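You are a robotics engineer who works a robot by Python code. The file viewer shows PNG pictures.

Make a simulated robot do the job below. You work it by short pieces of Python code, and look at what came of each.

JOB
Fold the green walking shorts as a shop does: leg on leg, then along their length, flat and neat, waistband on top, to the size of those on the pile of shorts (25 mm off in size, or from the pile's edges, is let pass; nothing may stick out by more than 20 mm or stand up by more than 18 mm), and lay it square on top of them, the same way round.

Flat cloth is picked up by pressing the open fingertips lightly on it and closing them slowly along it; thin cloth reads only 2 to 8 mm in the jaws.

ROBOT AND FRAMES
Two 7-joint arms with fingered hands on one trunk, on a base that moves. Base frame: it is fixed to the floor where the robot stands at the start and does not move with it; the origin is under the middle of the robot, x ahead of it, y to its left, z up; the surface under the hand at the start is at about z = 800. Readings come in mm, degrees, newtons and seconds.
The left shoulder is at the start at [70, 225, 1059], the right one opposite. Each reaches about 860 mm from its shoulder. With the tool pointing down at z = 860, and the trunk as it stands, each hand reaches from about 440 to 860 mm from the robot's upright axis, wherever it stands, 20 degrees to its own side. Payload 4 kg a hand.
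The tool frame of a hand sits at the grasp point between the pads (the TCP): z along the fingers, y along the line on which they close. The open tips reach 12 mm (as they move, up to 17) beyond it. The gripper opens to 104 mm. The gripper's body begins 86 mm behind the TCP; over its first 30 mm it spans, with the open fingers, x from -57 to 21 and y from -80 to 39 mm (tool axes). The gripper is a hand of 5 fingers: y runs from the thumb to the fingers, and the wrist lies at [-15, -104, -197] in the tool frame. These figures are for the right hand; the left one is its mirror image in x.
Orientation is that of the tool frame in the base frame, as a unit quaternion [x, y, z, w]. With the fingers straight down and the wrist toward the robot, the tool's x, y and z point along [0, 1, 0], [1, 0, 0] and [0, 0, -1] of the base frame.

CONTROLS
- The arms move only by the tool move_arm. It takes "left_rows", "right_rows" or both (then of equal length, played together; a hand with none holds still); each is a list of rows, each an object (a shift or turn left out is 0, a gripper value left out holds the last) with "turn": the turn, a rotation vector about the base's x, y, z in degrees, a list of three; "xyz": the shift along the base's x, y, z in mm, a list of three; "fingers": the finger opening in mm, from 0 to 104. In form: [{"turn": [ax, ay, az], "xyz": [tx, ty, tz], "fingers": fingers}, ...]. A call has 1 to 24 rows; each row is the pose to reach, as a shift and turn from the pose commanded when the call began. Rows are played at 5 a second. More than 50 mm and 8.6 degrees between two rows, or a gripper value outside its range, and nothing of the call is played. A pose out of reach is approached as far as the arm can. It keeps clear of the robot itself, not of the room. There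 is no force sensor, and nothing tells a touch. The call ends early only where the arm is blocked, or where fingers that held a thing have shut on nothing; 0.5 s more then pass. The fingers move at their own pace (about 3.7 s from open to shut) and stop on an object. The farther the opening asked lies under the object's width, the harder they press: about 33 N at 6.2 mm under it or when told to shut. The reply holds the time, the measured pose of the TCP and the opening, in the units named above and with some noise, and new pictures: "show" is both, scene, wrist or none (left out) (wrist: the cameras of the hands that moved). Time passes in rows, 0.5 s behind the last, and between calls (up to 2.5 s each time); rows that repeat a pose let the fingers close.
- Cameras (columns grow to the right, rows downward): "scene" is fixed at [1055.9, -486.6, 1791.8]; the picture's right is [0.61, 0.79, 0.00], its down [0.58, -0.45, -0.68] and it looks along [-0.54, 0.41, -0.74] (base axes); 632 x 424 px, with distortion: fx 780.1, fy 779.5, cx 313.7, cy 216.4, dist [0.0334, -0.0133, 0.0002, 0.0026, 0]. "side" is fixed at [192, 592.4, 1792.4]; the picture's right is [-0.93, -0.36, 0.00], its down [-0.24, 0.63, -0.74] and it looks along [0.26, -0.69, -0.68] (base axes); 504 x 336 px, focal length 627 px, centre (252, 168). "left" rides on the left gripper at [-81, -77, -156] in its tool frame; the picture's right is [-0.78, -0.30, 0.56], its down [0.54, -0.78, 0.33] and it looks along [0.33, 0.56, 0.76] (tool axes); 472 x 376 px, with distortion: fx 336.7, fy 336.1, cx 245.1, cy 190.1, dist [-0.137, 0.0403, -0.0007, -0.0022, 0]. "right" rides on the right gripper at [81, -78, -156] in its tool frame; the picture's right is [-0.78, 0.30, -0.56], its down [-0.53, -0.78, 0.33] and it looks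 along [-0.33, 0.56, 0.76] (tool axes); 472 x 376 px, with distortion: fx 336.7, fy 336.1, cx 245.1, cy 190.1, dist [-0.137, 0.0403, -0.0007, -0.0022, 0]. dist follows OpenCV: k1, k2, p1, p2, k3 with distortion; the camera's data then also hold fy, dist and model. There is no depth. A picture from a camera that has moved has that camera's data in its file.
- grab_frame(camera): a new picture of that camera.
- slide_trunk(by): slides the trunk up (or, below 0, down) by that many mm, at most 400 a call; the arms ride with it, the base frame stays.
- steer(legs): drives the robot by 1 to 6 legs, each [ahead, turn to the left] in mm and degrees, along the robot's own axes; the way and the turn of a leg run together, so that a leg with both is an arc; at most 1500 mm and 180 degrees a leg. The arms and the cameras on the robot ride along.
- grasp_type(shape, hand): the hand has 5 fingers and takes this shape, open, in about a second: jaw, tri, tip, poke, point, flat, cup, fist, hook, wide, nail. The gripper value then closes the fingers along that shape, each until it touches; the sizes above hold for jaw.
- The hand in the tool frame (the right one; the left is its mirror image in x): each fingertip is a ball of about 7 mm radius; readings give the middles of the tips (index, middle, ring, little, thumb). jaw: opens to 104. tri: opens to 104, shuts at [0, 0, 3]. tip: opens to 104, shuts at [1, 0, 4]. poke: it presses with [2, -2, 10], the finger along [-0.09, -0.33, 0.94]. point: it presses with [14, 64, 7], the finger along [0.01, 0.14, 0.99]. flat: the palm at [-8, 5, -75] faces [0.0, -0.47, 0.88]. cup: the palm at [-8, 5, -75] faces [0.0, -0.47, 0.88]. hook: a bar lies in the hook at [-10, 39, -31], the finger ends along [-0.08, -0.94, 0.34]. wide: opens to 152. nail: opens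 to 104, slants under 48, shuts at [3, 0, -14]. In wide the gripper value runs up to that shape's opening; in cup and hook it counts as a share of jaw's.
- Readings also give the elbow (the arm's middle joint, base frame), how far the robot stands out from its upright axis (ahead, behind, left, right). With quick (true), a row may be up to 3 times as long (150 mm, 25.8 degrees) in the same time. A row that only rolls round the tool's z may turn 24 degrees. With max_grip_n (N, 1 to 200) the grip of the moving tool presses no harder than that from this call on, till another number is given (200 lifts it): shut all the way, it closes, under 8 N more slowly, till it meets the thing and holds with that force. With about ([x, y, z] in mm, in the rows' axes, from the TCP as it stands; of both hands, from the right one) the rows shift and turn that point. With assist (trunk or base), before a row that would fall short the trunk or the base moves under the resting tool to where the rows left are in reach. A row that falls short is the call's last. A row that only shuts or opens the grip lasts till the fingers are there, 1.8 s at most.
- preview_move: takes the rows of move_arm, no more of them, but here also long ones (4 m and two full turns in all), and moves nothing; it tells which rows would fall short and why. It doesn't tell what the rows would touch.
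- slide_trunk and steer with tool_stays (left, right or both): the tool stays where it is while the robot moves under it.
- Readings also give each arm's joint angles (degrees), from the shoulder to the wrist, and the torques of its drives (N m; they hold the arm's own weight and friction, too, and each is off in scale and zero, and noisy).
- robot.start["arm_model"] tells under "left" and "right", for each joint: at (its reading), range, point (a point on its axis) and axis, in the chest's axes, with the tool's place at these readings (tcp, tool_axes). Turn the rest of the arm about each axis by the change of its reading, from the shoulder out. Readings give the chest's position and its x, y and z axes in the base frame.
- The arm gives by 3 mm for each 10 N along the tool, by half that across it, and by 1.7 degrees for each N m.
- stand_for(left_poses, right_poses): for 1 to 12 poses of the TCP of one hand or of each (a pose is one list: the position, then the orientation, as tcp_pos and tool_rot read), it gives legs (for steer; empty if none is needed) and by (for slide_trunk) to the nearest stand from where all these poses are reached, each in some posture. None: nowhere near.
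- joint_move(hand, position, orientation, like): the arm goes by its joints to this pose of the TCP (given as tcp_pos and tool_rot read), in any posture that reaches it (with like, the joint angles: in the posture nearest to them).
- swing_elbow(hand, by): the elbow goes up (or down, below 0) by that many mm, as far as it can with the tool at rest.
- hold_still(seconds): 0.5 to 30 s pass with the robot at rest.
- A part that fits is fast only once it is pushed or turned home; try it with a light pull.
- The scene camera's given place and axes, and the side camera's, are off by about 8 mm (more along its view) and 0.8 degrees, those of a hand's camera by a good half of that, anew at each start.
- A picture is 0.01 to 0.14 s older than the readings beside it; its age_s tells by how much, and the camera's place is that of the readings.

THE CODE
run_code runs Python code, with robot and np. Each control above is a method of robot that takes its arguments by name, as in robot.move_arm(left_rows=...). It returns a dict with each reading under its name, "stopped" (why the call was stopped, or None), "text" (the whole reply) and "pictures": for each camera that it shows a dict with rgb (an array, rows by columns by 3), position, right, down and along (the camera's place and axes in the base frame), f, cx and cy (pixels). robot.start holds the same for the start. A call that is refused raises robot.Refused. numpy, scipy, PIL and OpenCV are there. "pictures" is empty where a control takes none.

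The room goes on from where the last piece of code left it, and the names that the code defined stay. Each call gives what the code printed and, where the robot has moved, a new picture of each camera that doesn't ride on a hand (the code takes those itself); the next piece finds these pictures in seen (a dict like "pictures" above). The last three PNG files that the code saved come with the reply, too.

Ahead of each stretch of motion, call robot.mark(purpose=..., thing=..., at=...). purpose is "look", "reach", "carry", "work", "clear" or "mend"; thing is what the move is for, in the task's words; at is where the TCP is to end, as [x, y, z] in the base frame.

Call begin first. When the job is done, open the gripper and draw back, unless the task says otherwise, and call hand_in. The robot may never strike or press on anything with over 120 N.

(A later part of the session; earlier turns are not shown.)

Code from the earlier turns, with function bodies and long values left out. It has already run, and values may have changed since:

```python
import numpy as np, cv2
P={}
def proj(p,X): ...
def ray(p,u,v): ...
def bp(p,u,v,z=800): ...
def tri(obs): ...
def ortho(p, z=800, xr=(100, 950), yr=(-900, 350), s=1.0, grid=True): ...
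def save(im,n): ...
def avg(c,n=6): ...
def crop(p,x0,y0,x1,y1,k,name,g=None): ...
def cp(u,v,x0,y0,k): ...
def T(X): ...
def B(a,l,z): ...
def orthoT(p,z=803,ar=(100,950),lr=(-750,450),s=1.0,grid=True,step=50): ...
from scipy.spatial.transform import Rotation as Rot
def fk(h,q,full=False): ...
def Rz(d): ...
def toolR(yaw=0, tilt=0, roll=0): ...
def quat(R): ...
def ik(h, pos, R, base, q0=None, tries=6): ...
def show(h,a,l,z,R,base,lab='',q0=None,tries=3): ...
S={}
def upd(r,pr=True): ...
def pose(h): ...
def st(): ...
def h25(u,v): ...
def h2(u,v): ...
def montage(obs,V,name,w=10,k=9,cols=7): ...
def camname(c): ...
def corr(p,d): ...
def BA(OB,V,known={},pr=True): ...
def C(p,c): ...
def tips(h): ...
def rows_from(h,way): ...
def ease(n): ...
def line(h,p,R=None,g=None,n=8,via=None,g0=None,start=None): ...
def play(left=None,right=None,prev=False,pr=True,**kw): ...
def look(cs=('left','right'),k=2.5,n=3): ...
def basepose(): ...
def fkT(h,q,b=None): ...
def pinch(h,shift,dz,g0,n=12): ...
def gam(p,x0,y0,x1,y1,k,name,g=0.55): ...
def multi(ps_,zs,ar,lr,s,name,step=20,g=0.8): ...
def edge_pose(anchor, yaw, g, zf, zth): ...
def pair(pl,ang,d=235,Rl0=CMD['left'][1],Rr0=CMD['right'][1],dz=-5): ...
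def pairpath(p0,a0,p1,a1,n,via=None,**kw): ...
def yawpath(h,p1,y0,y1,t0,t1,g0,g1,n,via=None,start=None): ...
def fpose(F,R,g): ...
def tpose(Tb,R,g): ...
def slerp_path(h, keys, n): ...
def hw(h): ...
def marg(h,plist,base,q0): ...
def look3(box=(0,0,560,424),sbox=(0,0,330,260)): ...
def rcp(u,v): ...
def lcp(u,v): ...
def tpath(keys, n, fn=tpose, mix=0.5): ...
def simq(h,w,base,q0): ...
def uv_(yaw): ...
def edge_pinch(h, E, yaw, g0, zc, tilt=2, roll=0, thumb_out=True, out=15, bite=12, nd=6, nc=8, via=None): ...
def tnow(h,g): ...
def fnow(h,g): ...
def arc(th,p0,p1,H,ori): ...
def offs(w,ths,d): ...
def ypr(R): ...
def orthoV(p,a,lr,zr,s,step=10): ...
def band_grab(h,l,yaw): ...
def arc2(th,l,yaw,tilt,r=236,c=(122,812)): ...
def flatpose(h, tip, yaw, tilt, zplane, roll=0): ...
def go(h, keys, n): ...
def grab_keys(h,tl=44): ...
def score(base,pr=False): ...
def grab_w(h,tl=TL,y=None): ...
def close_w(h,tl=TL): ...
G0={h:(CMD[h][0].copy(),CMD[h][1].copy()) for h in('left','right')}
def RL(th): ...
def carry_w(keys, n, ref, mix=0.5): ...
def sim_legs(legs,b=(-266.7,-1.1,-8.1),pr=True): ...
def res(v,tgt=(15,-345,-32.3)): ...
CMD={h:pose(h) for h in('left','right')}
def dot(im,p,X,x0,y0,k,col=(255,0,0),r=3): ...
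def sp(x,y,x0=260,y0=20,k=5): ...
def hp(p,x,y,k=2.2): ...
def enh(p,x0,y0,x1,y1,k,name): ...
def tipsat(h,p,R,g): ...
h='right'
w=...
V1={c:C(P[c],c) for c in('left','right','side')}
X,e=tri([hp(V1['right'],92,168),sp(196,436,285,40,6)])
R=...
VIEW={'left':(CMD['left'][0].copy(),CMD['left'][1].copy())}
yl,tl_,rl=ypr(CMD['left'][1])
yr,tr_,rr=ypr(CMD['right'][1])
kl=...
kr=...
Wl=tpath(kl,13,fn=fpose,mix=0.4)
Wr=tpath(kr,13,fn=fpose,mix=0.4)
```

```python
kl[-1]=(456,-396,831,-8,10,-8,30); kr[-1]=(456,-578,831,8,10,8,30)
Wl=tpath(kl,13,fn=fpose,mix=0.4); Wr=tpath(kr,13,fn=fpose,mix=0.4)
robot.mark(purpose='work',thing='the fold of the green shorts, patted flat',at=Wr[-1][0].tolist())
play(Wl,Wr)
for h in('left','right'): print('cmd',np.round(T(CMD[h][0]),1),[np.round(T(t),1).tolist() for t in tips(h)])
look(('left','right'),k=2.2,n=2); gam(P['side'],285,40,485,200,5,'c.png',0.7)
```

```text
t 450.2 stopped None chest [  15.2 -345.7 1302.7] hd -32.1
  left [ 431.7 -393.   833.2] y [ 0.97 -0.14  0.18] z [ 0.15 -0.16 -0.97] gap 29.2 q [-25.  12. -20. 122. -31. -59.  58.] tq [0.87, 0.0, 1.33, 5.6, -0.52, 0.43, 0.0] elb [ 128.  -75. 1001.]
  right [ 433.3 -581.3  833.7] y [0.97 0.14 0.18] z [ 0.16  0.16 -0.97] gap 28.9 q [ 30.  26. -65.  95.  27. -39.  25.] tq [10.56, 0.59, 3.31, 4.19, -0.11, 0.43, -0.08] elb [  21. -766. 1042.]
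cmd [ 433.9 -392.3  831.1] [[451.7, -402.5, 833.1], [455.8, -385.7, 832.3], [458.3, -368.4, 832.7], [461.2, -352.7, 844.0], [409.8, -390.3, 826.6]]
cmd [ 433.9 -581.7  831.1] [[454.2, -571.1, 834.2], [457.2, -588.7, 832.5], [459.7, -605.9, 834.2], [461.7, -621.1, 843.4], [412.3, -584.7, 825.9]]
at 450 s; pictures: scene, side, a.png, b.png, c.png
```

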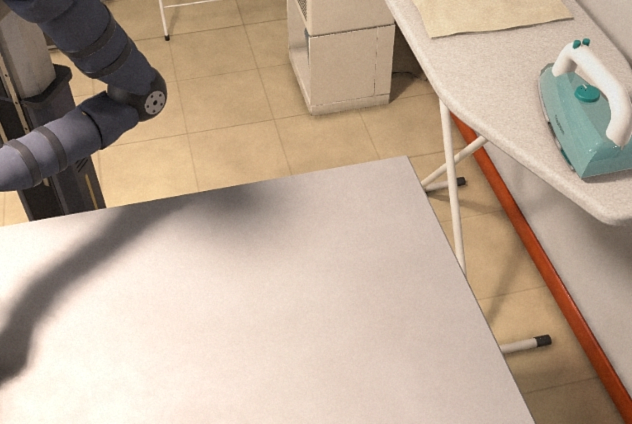

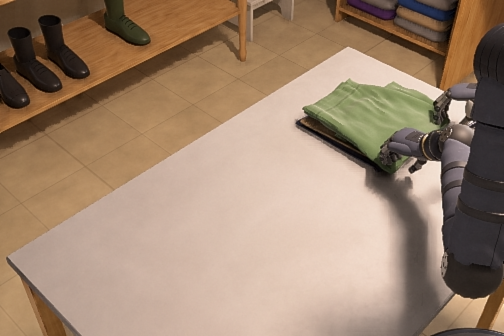

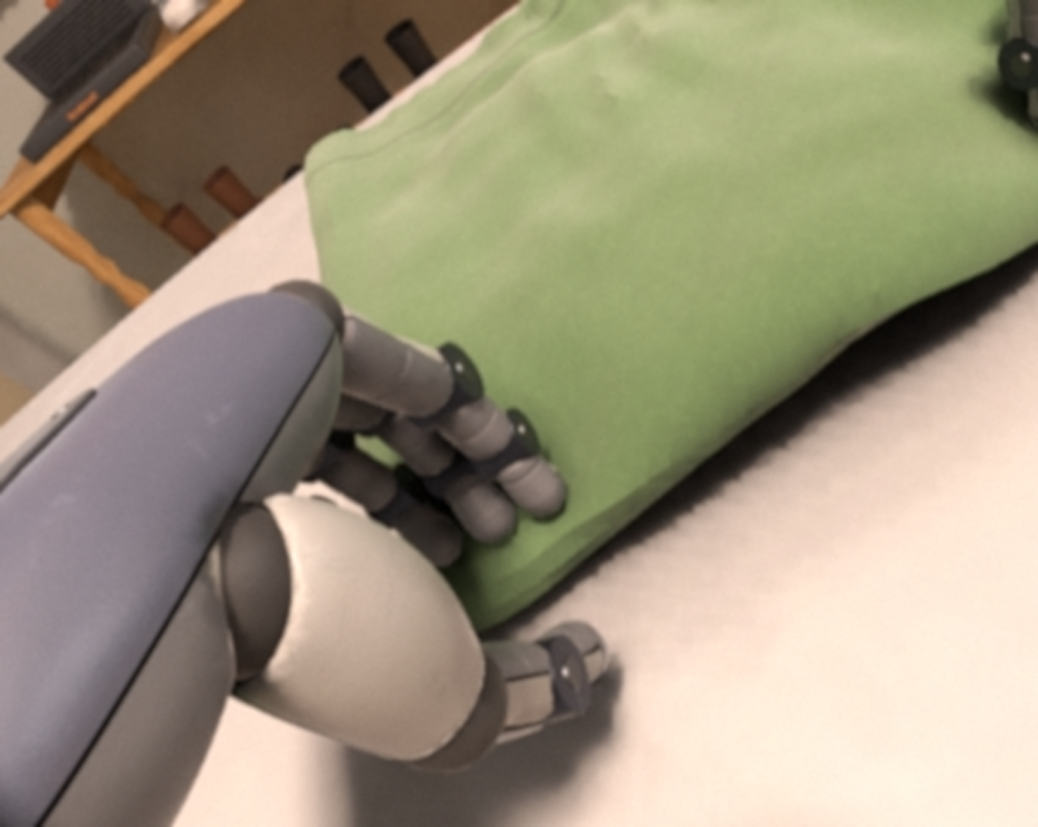

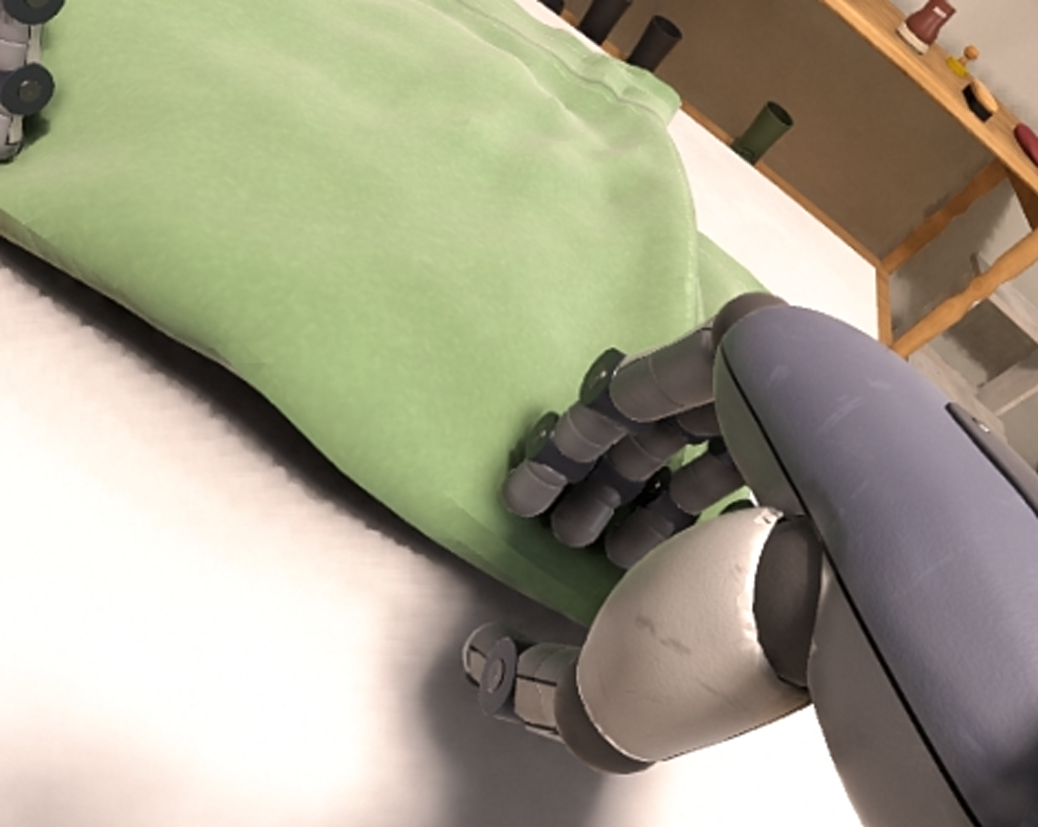

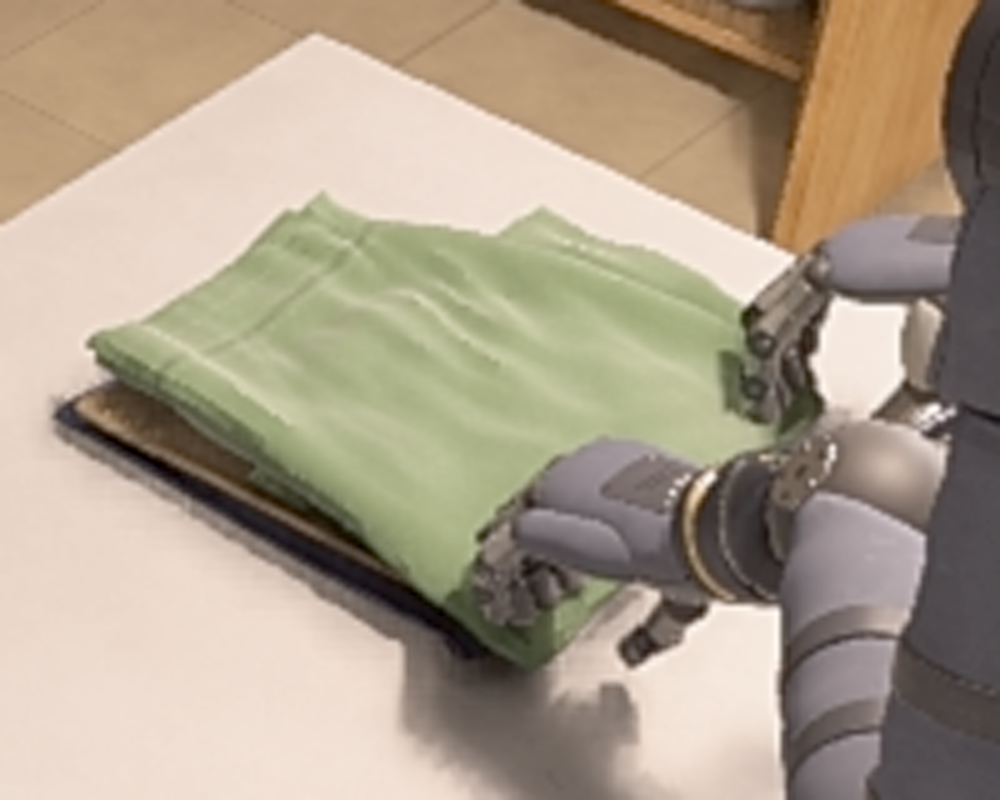

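```python
Wl=[fpose(B(456,-396,z),toolR(-8,10,-8),30) for z in(828,825.5,824.5,824.5,824.5)]
Wr=[fpose(B(456,-578,z),toolR(8,10,8),30) for z in(828,825.5,824.5,824.5,824.5)]
play(Wl,Wr)
for h in('left','right'): print('cmd',np.round(T(CMD[h][0]),1),[np.round(T(t),1).tolist() for t in tips(h)])
kl=[(456,-396,824.5,-8,10,-8,30),(455,-396,860,-8,12,-8,32),(448,-396,895,-11,24,-8,44),(440,-396,908,-14,34,-7,56)]
kr=[(456,-578,824.5,8,10,8,30),(455,-578,860,8,12,8,32),(448,-578,895,11,24,8,44),(440,-578,908,14,34,7,56)]
Wl=tpath(kl,9,fn=fpose,mix=0.4); Wr=tpath(kr,9,fn=fpose,mix=0.4)
r=play(Wl,Wr,prev=True)
if 'every row' in r['text']:
    play(Wl,Wr)
    look(('left','right'),k=2.2,n=6); gam(P['side'],285,40,485,200,5,'c.png',0.7)
```

```text
t 451.7 stopped None chest [  14.5 -345.6 1302.6] hd -32.1
  left [ 431.5 -392.7  827.9] y [ 0.97 -0.14  0.18] z [ 0.16 -0.16 -0.97] gap 30.0 q [-25.  12. -20. 121. -32. -58.  59.] tq [0.8, 0.39, 1.58, 4.9, -0.39, 0.22, -0.05] elb [ 128.  -75. 1001.]
  right [ 433.1 -581.7  828.2] y [0.97 0.14 0.18] z [ 0.16  0.16 -0.97] gap 29.6 q [ 29.  26. -65.  94.  26. -38.  25.] tq [9.63, 1.33, 2.81, 3.55, -0.2, 0.09, -0.03] elb [  20. -765. 1040.]
cmd [ 433.9 -392.3  824.6] [[452.6, -402.0, 828.6], [454.7, -385.1, 827.7], [458.1, -368.9, 828.3], [461.1, -352.4, 838.8], [409.7, -390.0, 821.3]]
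cmd [ 433.9 -581.7  824.6] [[454.1, -571.5, 828.6], [457.1, -589.1, 827.1], [460.5, -605.3, 828.3], [461.5, -621.5, 838.0], [412.2, -585.2, 820.3]]
every row is in reach
left fingertips at the last pose, as now bent (base frame): [[237.0, -535.0, 902.0], [247.0, -521.0, 901.0], [257.0, -509.0, 902.0], [265.0, -492.0, 912.0], [210.0, -507.0, 877.0]]
right fingertips at the last pose, as now bent (base frame): [[168.0, -697.0, 902.0], [167.0, -714.0, 901.0], [164.0, -731.0, 903.0], [157.0, -745.0, 912.0], [131.0, -698.0, 878.0]]
t 454.2 stopped None chest [  15.9 -346.2 1302.6] hd -32.1
  left [ 408.4 -388.6  892.9] y [ 0.81 -0.2   0.56] z [ 0.51 -0.25 -0.82] gap 54.8 q [-38.  13. -24. 126. -71. -41.  79.] tq [-1.07, -0.53, 0.71, 7.19, -0.64, 0.33, -0.04] elb [  72.  -39. 1037.]
  right [ 409.  -586.4  892.7] y [0.8  0.2  0.56] z [ 0.51  0.25 -0.82] gap 54.4 q [ 19.  37. -60. 105.  18. -12.  24.] tq [9.76, 3.76, 4.04, 5.58, -0.07, 1.03, 0.04] elb [ -56. -783. 1047.]
at 454 s; pictures: scene, side, a.png, b.png, c.png
```

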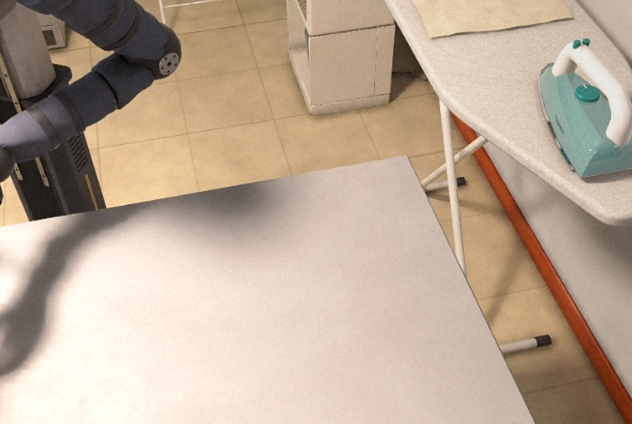

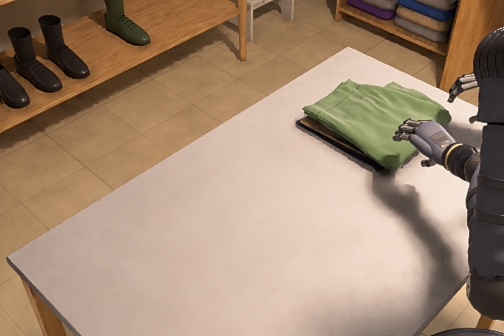

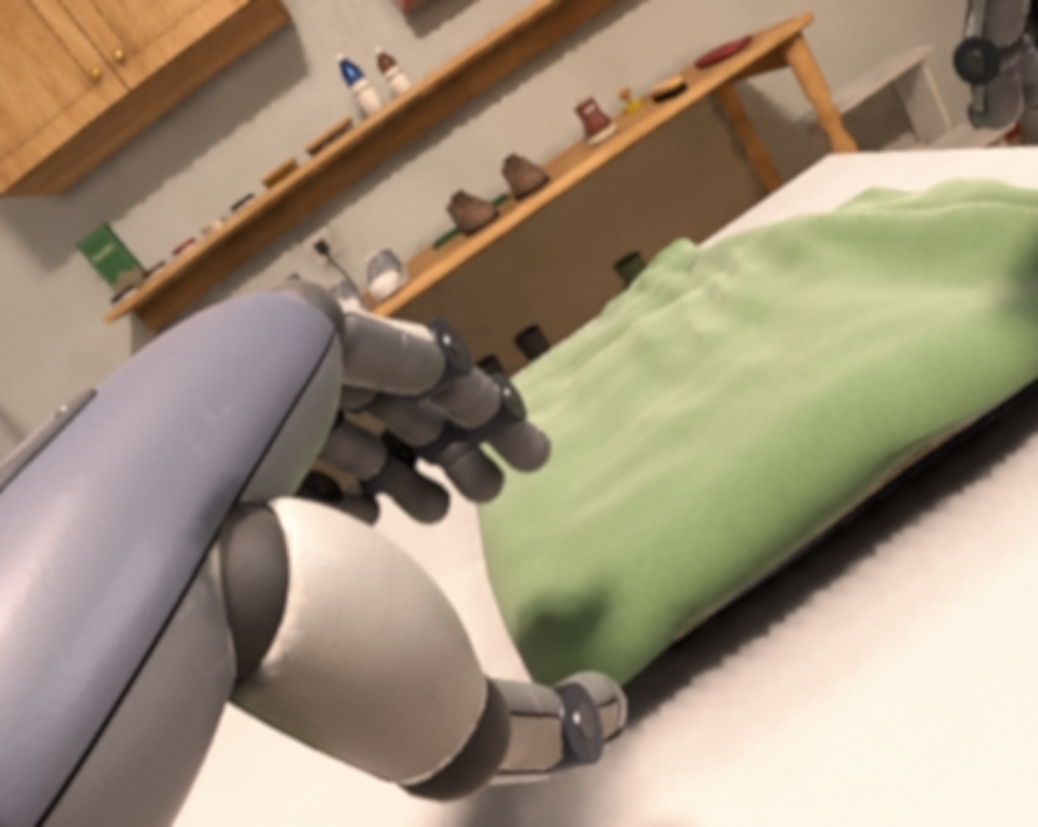

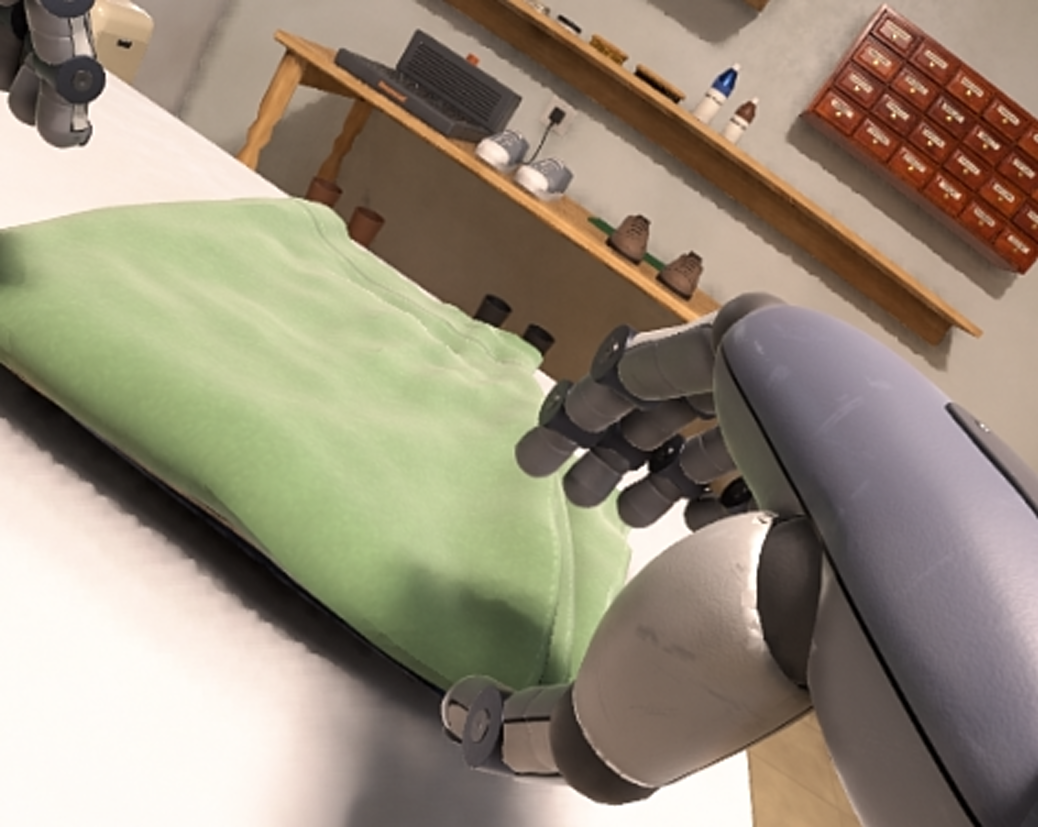

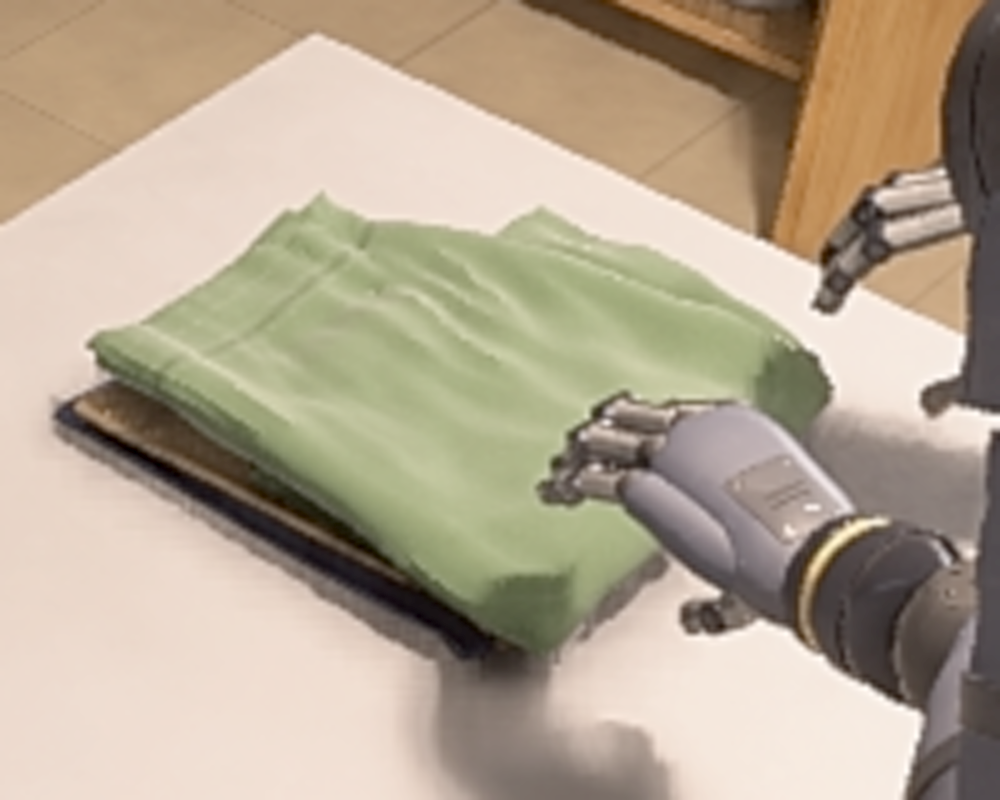

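```python
V2={c:C(P[c],c) for c in('left','right','side')}
print([np.round(T(V2[c]['position'])).tolist() for c in V2])
multi([V2['side'],V2['left'],V2['right']],[822,845],(400,760),(-690,-320),1.3,'a.png',20)
im=np.vstack([np.hstack([orthoV(p,a,(-670,-330),(790,890),2.1) for p in(V2['left'],V2['right'])]) for a in(435,470,550,630,715)]); save(im,'b.png')
for nm,p,uvs in(('L',V2['left'],[(640,675),(700,622),(820,528),(900,455),(1000,405)]),('R',V2['right'],[(0,358),(120,450),(210,495),(300,582),(440,688)])):
    for u,v in uvs: print(nm,[np.round(T(bp(*hp(p,u,v),z))).tolist() for z in (812,820,828)])
for u,v in[(535,655),(560,645),(610,585),(660,545),(812,425),(832,395)]: print('S',[np.round(T(bp(*sp(u,v,285,40,5),z))).tolist() for z in (812,820,828)])
```

```text
[[248.0, -413.0, 985.0], [245.0, -564.0, 988.0], [-55.0, 621.0, 1792.0]]
L [[448.0, -386.0, 812.0], [439.0, -387.0, 820.0], [430.0, -389.0, 828.0]]
L [[453.0, -413.0, 812.0], [444.0, -413.0, 820.0], [434.0, -413.0, 828.0]]
L [[456.0, -467.0, 812.0], [447.0, -465.0, 820.0], [437.0, -462.0, 828.0]]
L [[463.0, -508.0, 812.0], [453.0, -504.0, 820.0], [443.0, -499.0, 828.0]]
L [[451.0, -545.0, 812.0], [442.0, -539.0, 820.0], [432.0, -533.0, 828.0]]
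R [[451.0, -396.0, 812.0], [442.0, -403.0, 820.0], [432.0, -411.0, 828.0]]
R [[450.0, -453.0, 812.0], [441.0, -458.0, 820.0], [432.0, -463.0, 828.0]]
R [[460.0, -487.0, 812.0], [450.0, -490.0, 820.0], [440.0, -494.0, 828.0]]
R [[450.0, -533.0, 812.0], [441.0, -534.0, 820.0], [431.0, -536.0, 828.0]]
R [[446.0, -594.0, 812.0], [437.0, -592.0, 820.0], [428.0, -591.0, 828.0]]
S [[449.0, -370.0, 812.0], [445.0, -362.0, 820.0], [441.0, -354.0, 828.0]]
S [[445.0, -384.0, 812.0], [440.0, -376.0, 820.0], [436.0, -368.0, 828.0]]
S [[451.0, -436.0, 812.0], [447.0, -427.0, 820.0], [443.0, -418.0, 828.0]]
S [[450.0, -477.0, 812.0], [446.0, -468.0, 820.0], [442.0, -459.0, 828.0]]
S [[447.0, -609.0, 812.0], [443.0, -599.0, 820.0], [438.0, -589.0, 828.0]]
S [[452.0, -638.0, 812.0], [448.0, -627.0, 820.0], [444.0, -617.0, 828.0]]
at 454 s; pictures: a.png, b.png
```

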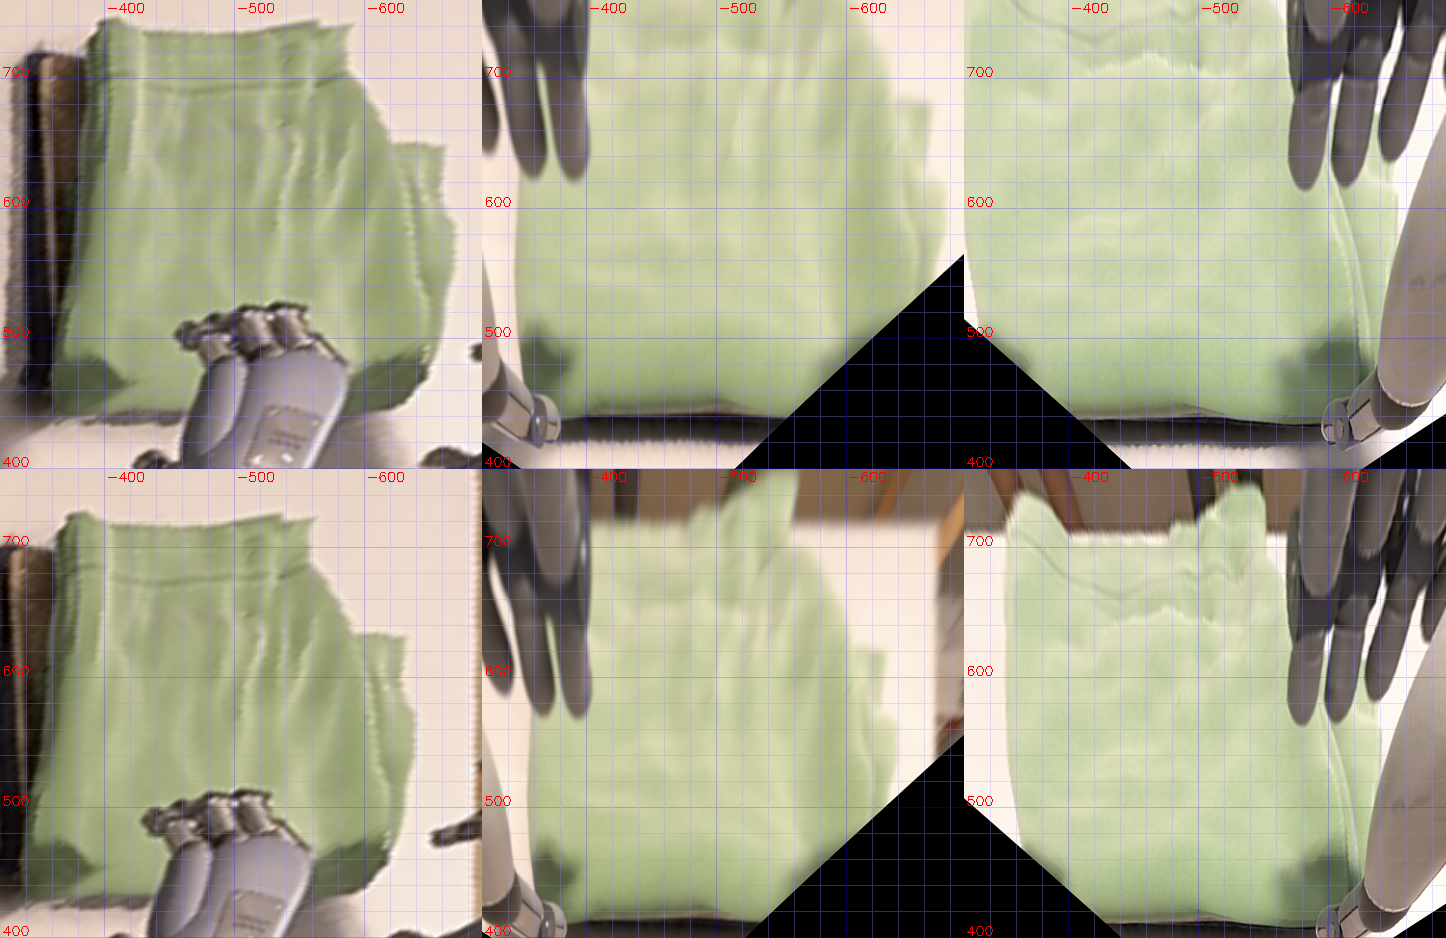

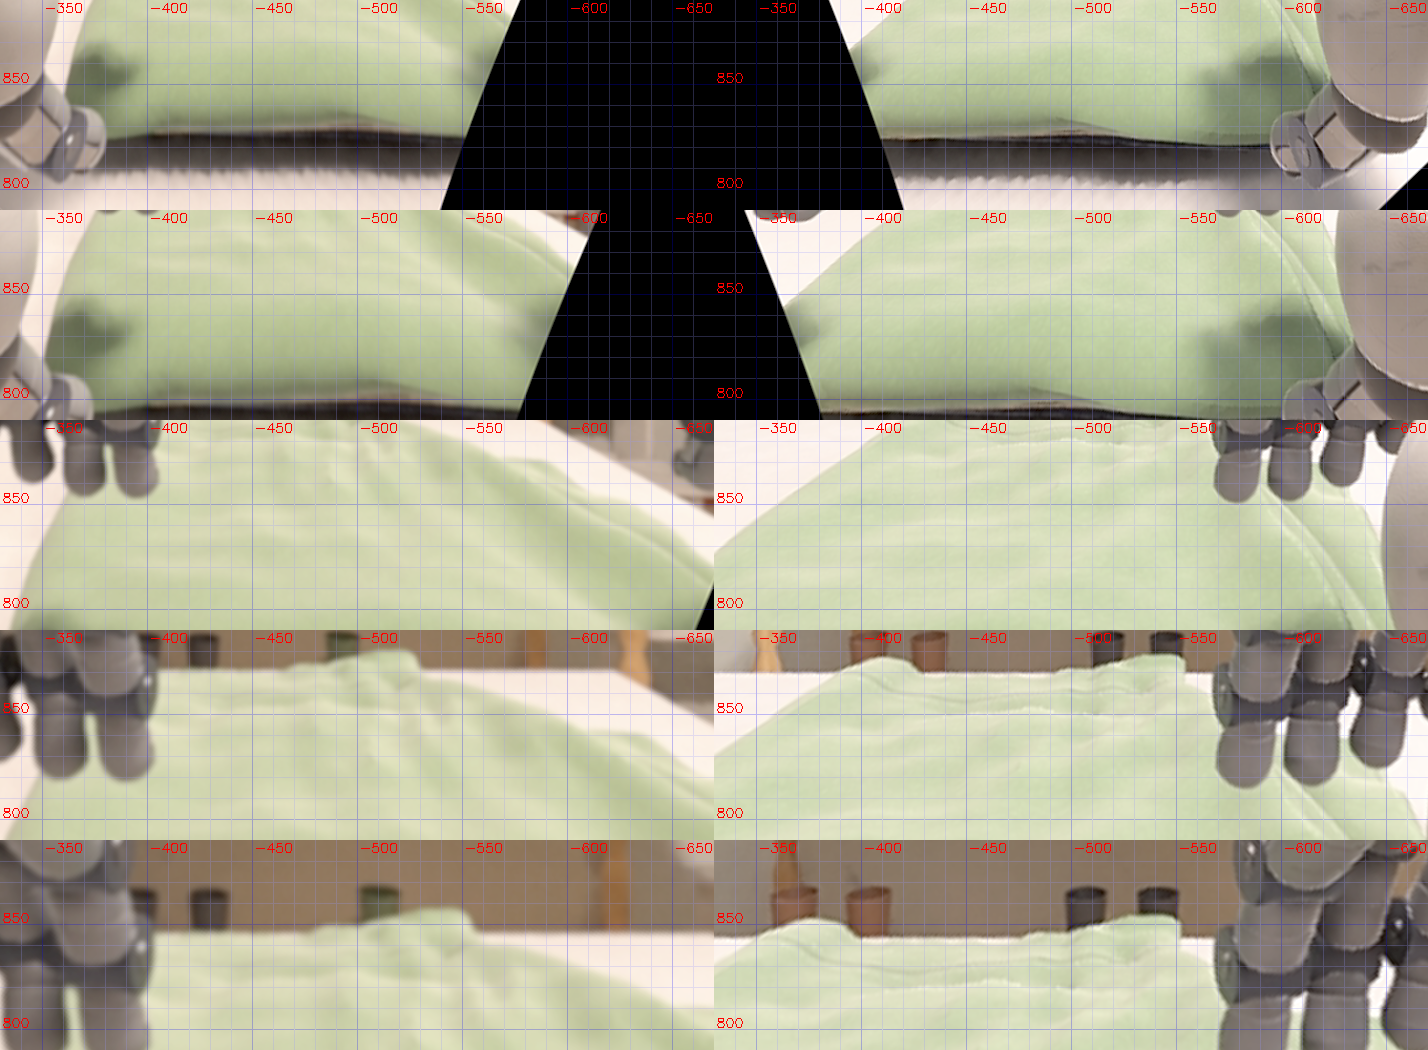

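```python
def hop(h,start,tgt,zt=826,zh=874,n=9,hold=2):
    # start/tgt: (a,l,z,yaw,tilt,roll,gap) of the fingertips; over at height zh, then straight down and press
    s=np.array(start,float); t=np.array(tgt,float); keys=[s]
    if s[2]<zh-15:
        k=s.copy(); k[2]=zh-14; k[:2]+=0.03*(t[:2]-s[:2]); keys.append(k)
        k=(s+t)/2; k[2]=zh; keys.append(k)
    else:
        k=s+0.6*(t-s); k[2]=max(zh+10,(s[2]+zh)/2); keys.append(k)
    k=t.copy(); k[2]=zh-10; k[:2]-=0.02*(t[:2]-s[:2]); keys.append(k); keys.append(t)
    w=tpath(keys,n,fn=fpose,mix=0.55)
    return w+[w[-1]]*hold
LA=(540,-371,825,-88,8,-8,30); LB=(622,-376,825,-88,8,-8,30); LC=(694,-379,824,-88,8,-8,30); LD=(694,-543,824,-80,2,-8,30)
RA=(560,-598,825,8,3,8,30); RB=(636,-562,825,8,3,8,30); RC=(456,-480,825,8,10,8,30)
bs=(15.9,-346.2,-32.1,1302.6)
q=S['left_joint angles']
for k in(LA,LB,LC,LD):
    p,R,g=fpose(B(*k[:3]),toolR(*k[3:6]),k[6]); q=show('left',*np.round(T(p)),R,bs,'',q,1); print(tipsat('left',p,R,g))
q=S['right_joint angles']
for k in(RA,RB,RC):
    p,R,g=fpose(B(*k[:3]),toolR(*k[3:6]),k[6]); q=show('right',*np.round(T(p)),R,bs,'',q,1); print(tipsat('right',p,R,g))
Wl=hop('left',(440,-396,908,-14,34,-7,56),LA,n=16); Wr=hop('right',(440,-578,908,14,34,7,56),RA,n=16)
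for a,b in zip(Wl,Wr): print(tipsat('left',*a)[1],tipsat('left',*a)[4],tipsat('right',*b)[1],tipsat('right',*b)[4])
r=play(Wl,Wr,prev=True)
```

```text
left (np.float64(540.0), np.float64(-349.0), np.float64(826.0)) err 0.0 margin 56 [ 39.  64. -77.  88. -55.  30. 110.] elbow [ 437.   -4. 1179.]
[[534.1, -371.1, 825.8], [550.9, -370.8, 823.5], [567.3, -371.0, 825.3], [583.8, -371.0, 835.3], [538.6, -326.3, 819.7]]
 left (np.float64(622.0), np.float64(-354.0), np.float64(826.0)) err 0.0 margin 66 [ 43.  55. -71.  68. -52.  44. 103.] elbow [ 454.  -48. 1158.]
[[616.1, -376.1, 825.8], [632.9, -375.8, 823.5], [649.3, -376.0, 825.3], [665.8, -376.0, 835.3], [620.6, -331.3, 819.7]]
 left (np.float64(694.0), np.float64(-357.0), np.float64(825.0)) err 0.0 margin 37 [ 50.  43. -68.  39. -51.  59.  94.] elbow [ 475. -121. 1143.]
[[688.1, -379.1, 824.8], [704.9, -378.8, 822.5], [721.3, -379.0, 824.3], [737.8, -379.0, 834.3], [692.6, -334.3, 818.7]]
 left (np.float64(691.0), np.float64(-521.0), np.float64(827.0)) err 0.0 margin 28 [ 59.  23. -74.  30. -65.  48. 117.] elbow [ 481. -243. 1145.]
[[688.1, -544.0, 824.8], [704.7, -541.2, 822.5], [721.1, -539.2, 824.2], [737.6, -538.0, 834.1], [686.3, -498.7, 823.4]]
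 right (np.float64(538.0), np.float64(-602.0), np.float64(828.0)) err 0.0 margin 34 [ 47.  11. -71.  65.  48. -39.  13.] elbow [ 139. -741. 1084.]
[[559.1, -592.1, 825.8], [561.6, -608.8, 823.5], [564.8, -624.9, 825.3], [568.5, -641.0, 835.1], [515.5, -604.4, 823.6]]
 right (np.float64(614.0), np.float64(-566.0), np.float64(828.0)) err 0.0 margin 15 [ 56.  -8. -77.  34.  64. -31.   0.] elbow [ 218. -664. 1124.]
[[635.1, -556.1, 825.8], [637.6, -572.8, 823.5], [640.8, -588.9, 825.3], [644.5, -605.0, 835.1], [591.5, -568.4, 823.6]]
 right (np.float64(434.0), np.float64(-484.0), np.float64(825.0)) err 0.0 margin 39 [ 28.  16. -71.  94.  11. -45.  39.] elbow [  49. -719. 1021.]
[[455.0, -474.1, 825.8], [457.8, -490.7, 823.5], [460.7, -506.9, 825.4], [463.3, -523.2, 835.4], [412.0, -486.3, 818.2]]
[450.8, -384.3, 906.3] [390.6, -375.3, 871.2] [451.9, -589.9, 906.1] [391.0, -593.5, 871.6]
[458.7, -382.9, 905.2] [400.0, -368.7, 873.0] [461.0, -591.4, 904.8] [400.4, -594.5, 873.7]
[467.1, -381.5, 903.6] [410.6, -362.1, 874.3] [470.5, -593.1, 902.9] [410.5, -595.5, 875.4]
[475.9, -380.2, 901.4] [422.3, -355.6, 875.1] [480.5, -594.8, 900.5] [421.2, -596.5, 876.7]
[485.0, -378.9, 898.6] [435.1, -349.4, 875.5] [490.8, -596.6, 897.6] [432.5, -597.6, 877.4]
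[494.2, -377.6, 895.5] [448.8, -343.7, 875.4] [501.2, -598.4, 894.2] [444.2, -598.6, 877.6]
[503.6, -376.4, 892.0] [463.0, -338.7, 874.9] [511.7, -600.2, 890.5] [456.2, -599.6, 877.4]
[513.0, -375.3, 888.2] [478.0, -334.4, 874.2] [522.9, -602.1, 886.5] [469.3, -600.6, 876.8]
[524.0, -374.1, 883.7] [496.0, -330.6, 873.1] [535.6, -604.3, 881.4] [484.4, -601.7, 875.6]
[534.9, -372.9, 878.1] [514.2, -328.2, 870.8] [547.3, -606.3, 875.5] [498.6, -602.8, 873.0]
[543.6, -372.0, 871.7] [528.4, -327.2, 866.8] [555.8, -607.8, 868.9] [509.0, -603.6, 868.4]
[548.4, -371.4, 864.6] [535.9, -326.9, 860.8] [559.3, -608.4, 861.7] [513.2, -604.0, 861.9]
[549.6, -371.2, 856.3] [537.3, -326.6, 852.5] [560.3, -608.6, 853.3] [514.2, -604.2, 853.4]
[550.3, -371.0, 846.0] [538.0, -326.5, 842.2] [561.0, -608.7, 843.6] [514.9, -604.3, 843.8]
[550.8, -370.9, 834.7] [538.4, -326.4, 831.0] [561.5, -608.8, 833.5] [515.3, -604.4, 833.6]
[550.9, -370.8, 823.5] [538.6, -326.3, 819.7] [561.6, -608.8, 823.5] [515.5, -604.4, 823.6]
[550.9, -370.8, 823.5] [538.6, -326.3, 819.7] [561.6, -608.8, 823.5] [515.5, -604.4, 823.6]
[550.9, -370.8, 823.5] [538.6, -326.3, 819.7] [561.6, -608.8, 823.5] [515.5, -604.4, 823.6]
every row is in reach
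left fingertips at the last pose, as now bent (base frame): [[341.0, -562.0, 828.0], [356.0, -569.0, 826.0], [372.0, -576.0, 828.0], [388.0, -582.0, 838.0], [372.0, -499.0, 818.0]]
right fingertips at the last pose, as now bent (base frame): [[294.0, -767.0, 827.0], [291.0, -784.0, 825.0], [287.0, -801.0, 827.0], [283.0, -817.0, 837.0], [225.0, -755.0, 824.0]]
at 454 s; pictures: scene, side
```

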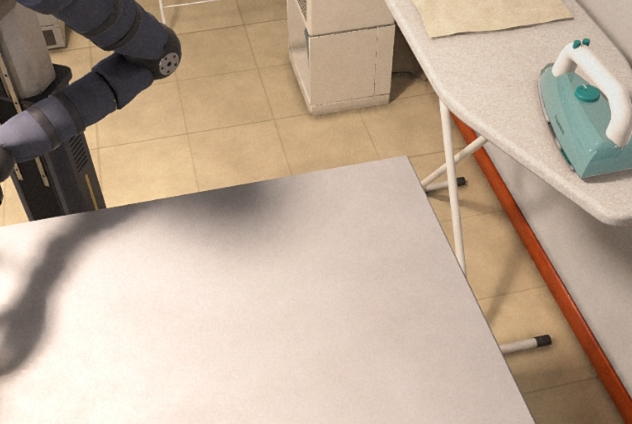

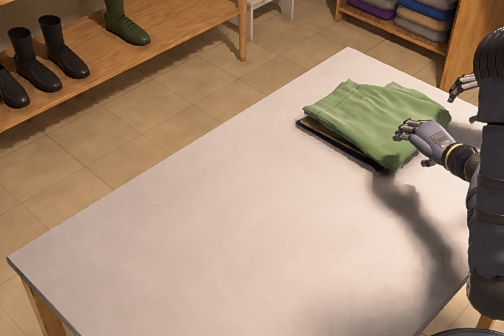

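```python
LA=(540,-371,827,-88,8,-8,30); RA=(560,-598,827,8,3,8,30)
Wl=hop('left',(440,-396,908,-14,34,-7,56),LA,n=15,hold=1); Wr=hop('right',(440,-578,908,14,34,7,56),RA,n=15,hold=1)
r=play(Wl,Wr,prev=True)
if 'every row' in r['text']:
    robot.mark(purpose='work',thing='the side edges and waistband of the green shorts, patted flat',at=Wr[-1][0].tolist())
    play(Wl,Wr)
    for h in('left','right'): print('cmd',np.round(T(CMD[h][0]),1),[np.round(T(t),1).tolist() for t in tips(h)])
    look(('left','right'),k=2.2,n=2); gam(P['side'],285,40,485,200,5,'c.png',0.7)
```

```text
every row is in reach
left fingertips at the last pose, as now bent (base frame): [[341.0, -562.0, 830.0], [356.0, -569.0, 828.0], [372.0, -576.0, 830.0], [388.0, -582.0, 840.0], [372.0, -499.0, 820.0]]
right fingertips at the last pose, as now bent (base frame): [[294.0, -767.0, 829.0], [291.0, -784.0, 827.0], [287.0, -801.0, 829.0], [283.0, -817.0, 839.0], [225.0, -755.0, 826.0]]
Traceback (most recent call last):
  File "code176", line 6, in <module>
    play(Wl,Wr)
    ~~~~^^^^^^^
  File "code12", line 32, in play
    r=robot.move_arm(**a,**kw); upd(r,pr)
Refused: row 9 steps farther than a row can; nothing moved
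at 454 s; pictures: scene, side
```

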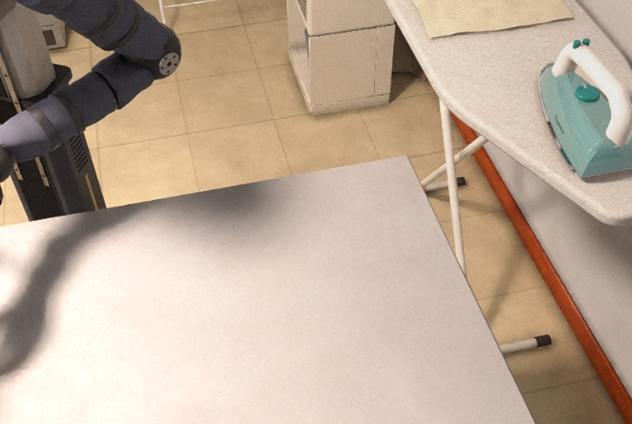

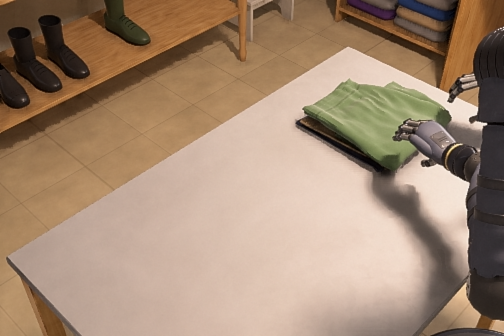

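```python
def maxstep(h,w):
    ps=[CMD[h][:2]]+[x[:2] for x in w]
    return max(np.linalg.norm(b[0]-a[0]) for a,b in zip(ps,ps[1:])),max(np.degrees(Rot.from_matrix(b[1]@a[1].T).magnitude()) for a,b in zip(ps,ps[1:]))
Wl=hop('left',(440,-396,908,-14,34,-7,56),LA,n=18,hold=1); Wr=hop('right',(440,-578,908,14,34,7,56),RA,n=18,hold=1)
print(maxstep('left',Wl),maxstep('right',Wr))
play(Wl,Wr)
for h in('left','right'): print('cmd',np.round(T(CMD[h][0]),1),[np.round(T(t),1).tolist() for t in tips(h)])
look(('left','right'),k=2.2,n=2); gam(P['side'],285,40,485,200,5,'c.png',0.7)
```

```text
(np.float64(13.50329975307233), np.float64(8.064149233359563)) (np.float64(12.710774246318204), np.float64(3.191794304520087))
t 459.1 stopped None chest [  14.5 -345.4 1303.8] hd -32.1
  left [ 538.  -349.5  831.8] y [ 0.03 -0.99  0.15] z [-0.13 -0.15 -0.98] gap 29.2 q [  79.   59. -134.   89.    7.   20.   64.] tq [9.89, 1.92, 4.05, 0.0, -0.03, 0.07, -0.06] elb [ 491.  -53. 1257.]
  right [ 538.2 -600.9  835.2] y [0.99 0.14 0.06] z [ 0.04  0.14 -0.99] gap 30.7 q [ 48.  12. -73.  66.  48. -38.  15.] tq [12.89, -0.25, 2.08, 2.08, -0.34, -0.08, -0.1] elb [ 141. -746. 1092.]
cmd [ 539.8 -348.7  827.9] [[531.7, -372.0, 831.6], [548.6, -371.5, 829.8], [564.9, -370.4, 831.6], [583.4, -371.6, 842.0], [537.1, -327.4, 826.2]]
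cmd [ 538.1 -601.6  829.8] [[558.6, -591.7, 833.3], [562.0, -608.5, 830.7], [563.6, -624.2, 833.7], [569.0, -641.1, 842.3], [515.4, -603.3, 831.0]]
at 459 s; pictures: scene, side, a.png, b.png, c.png
```

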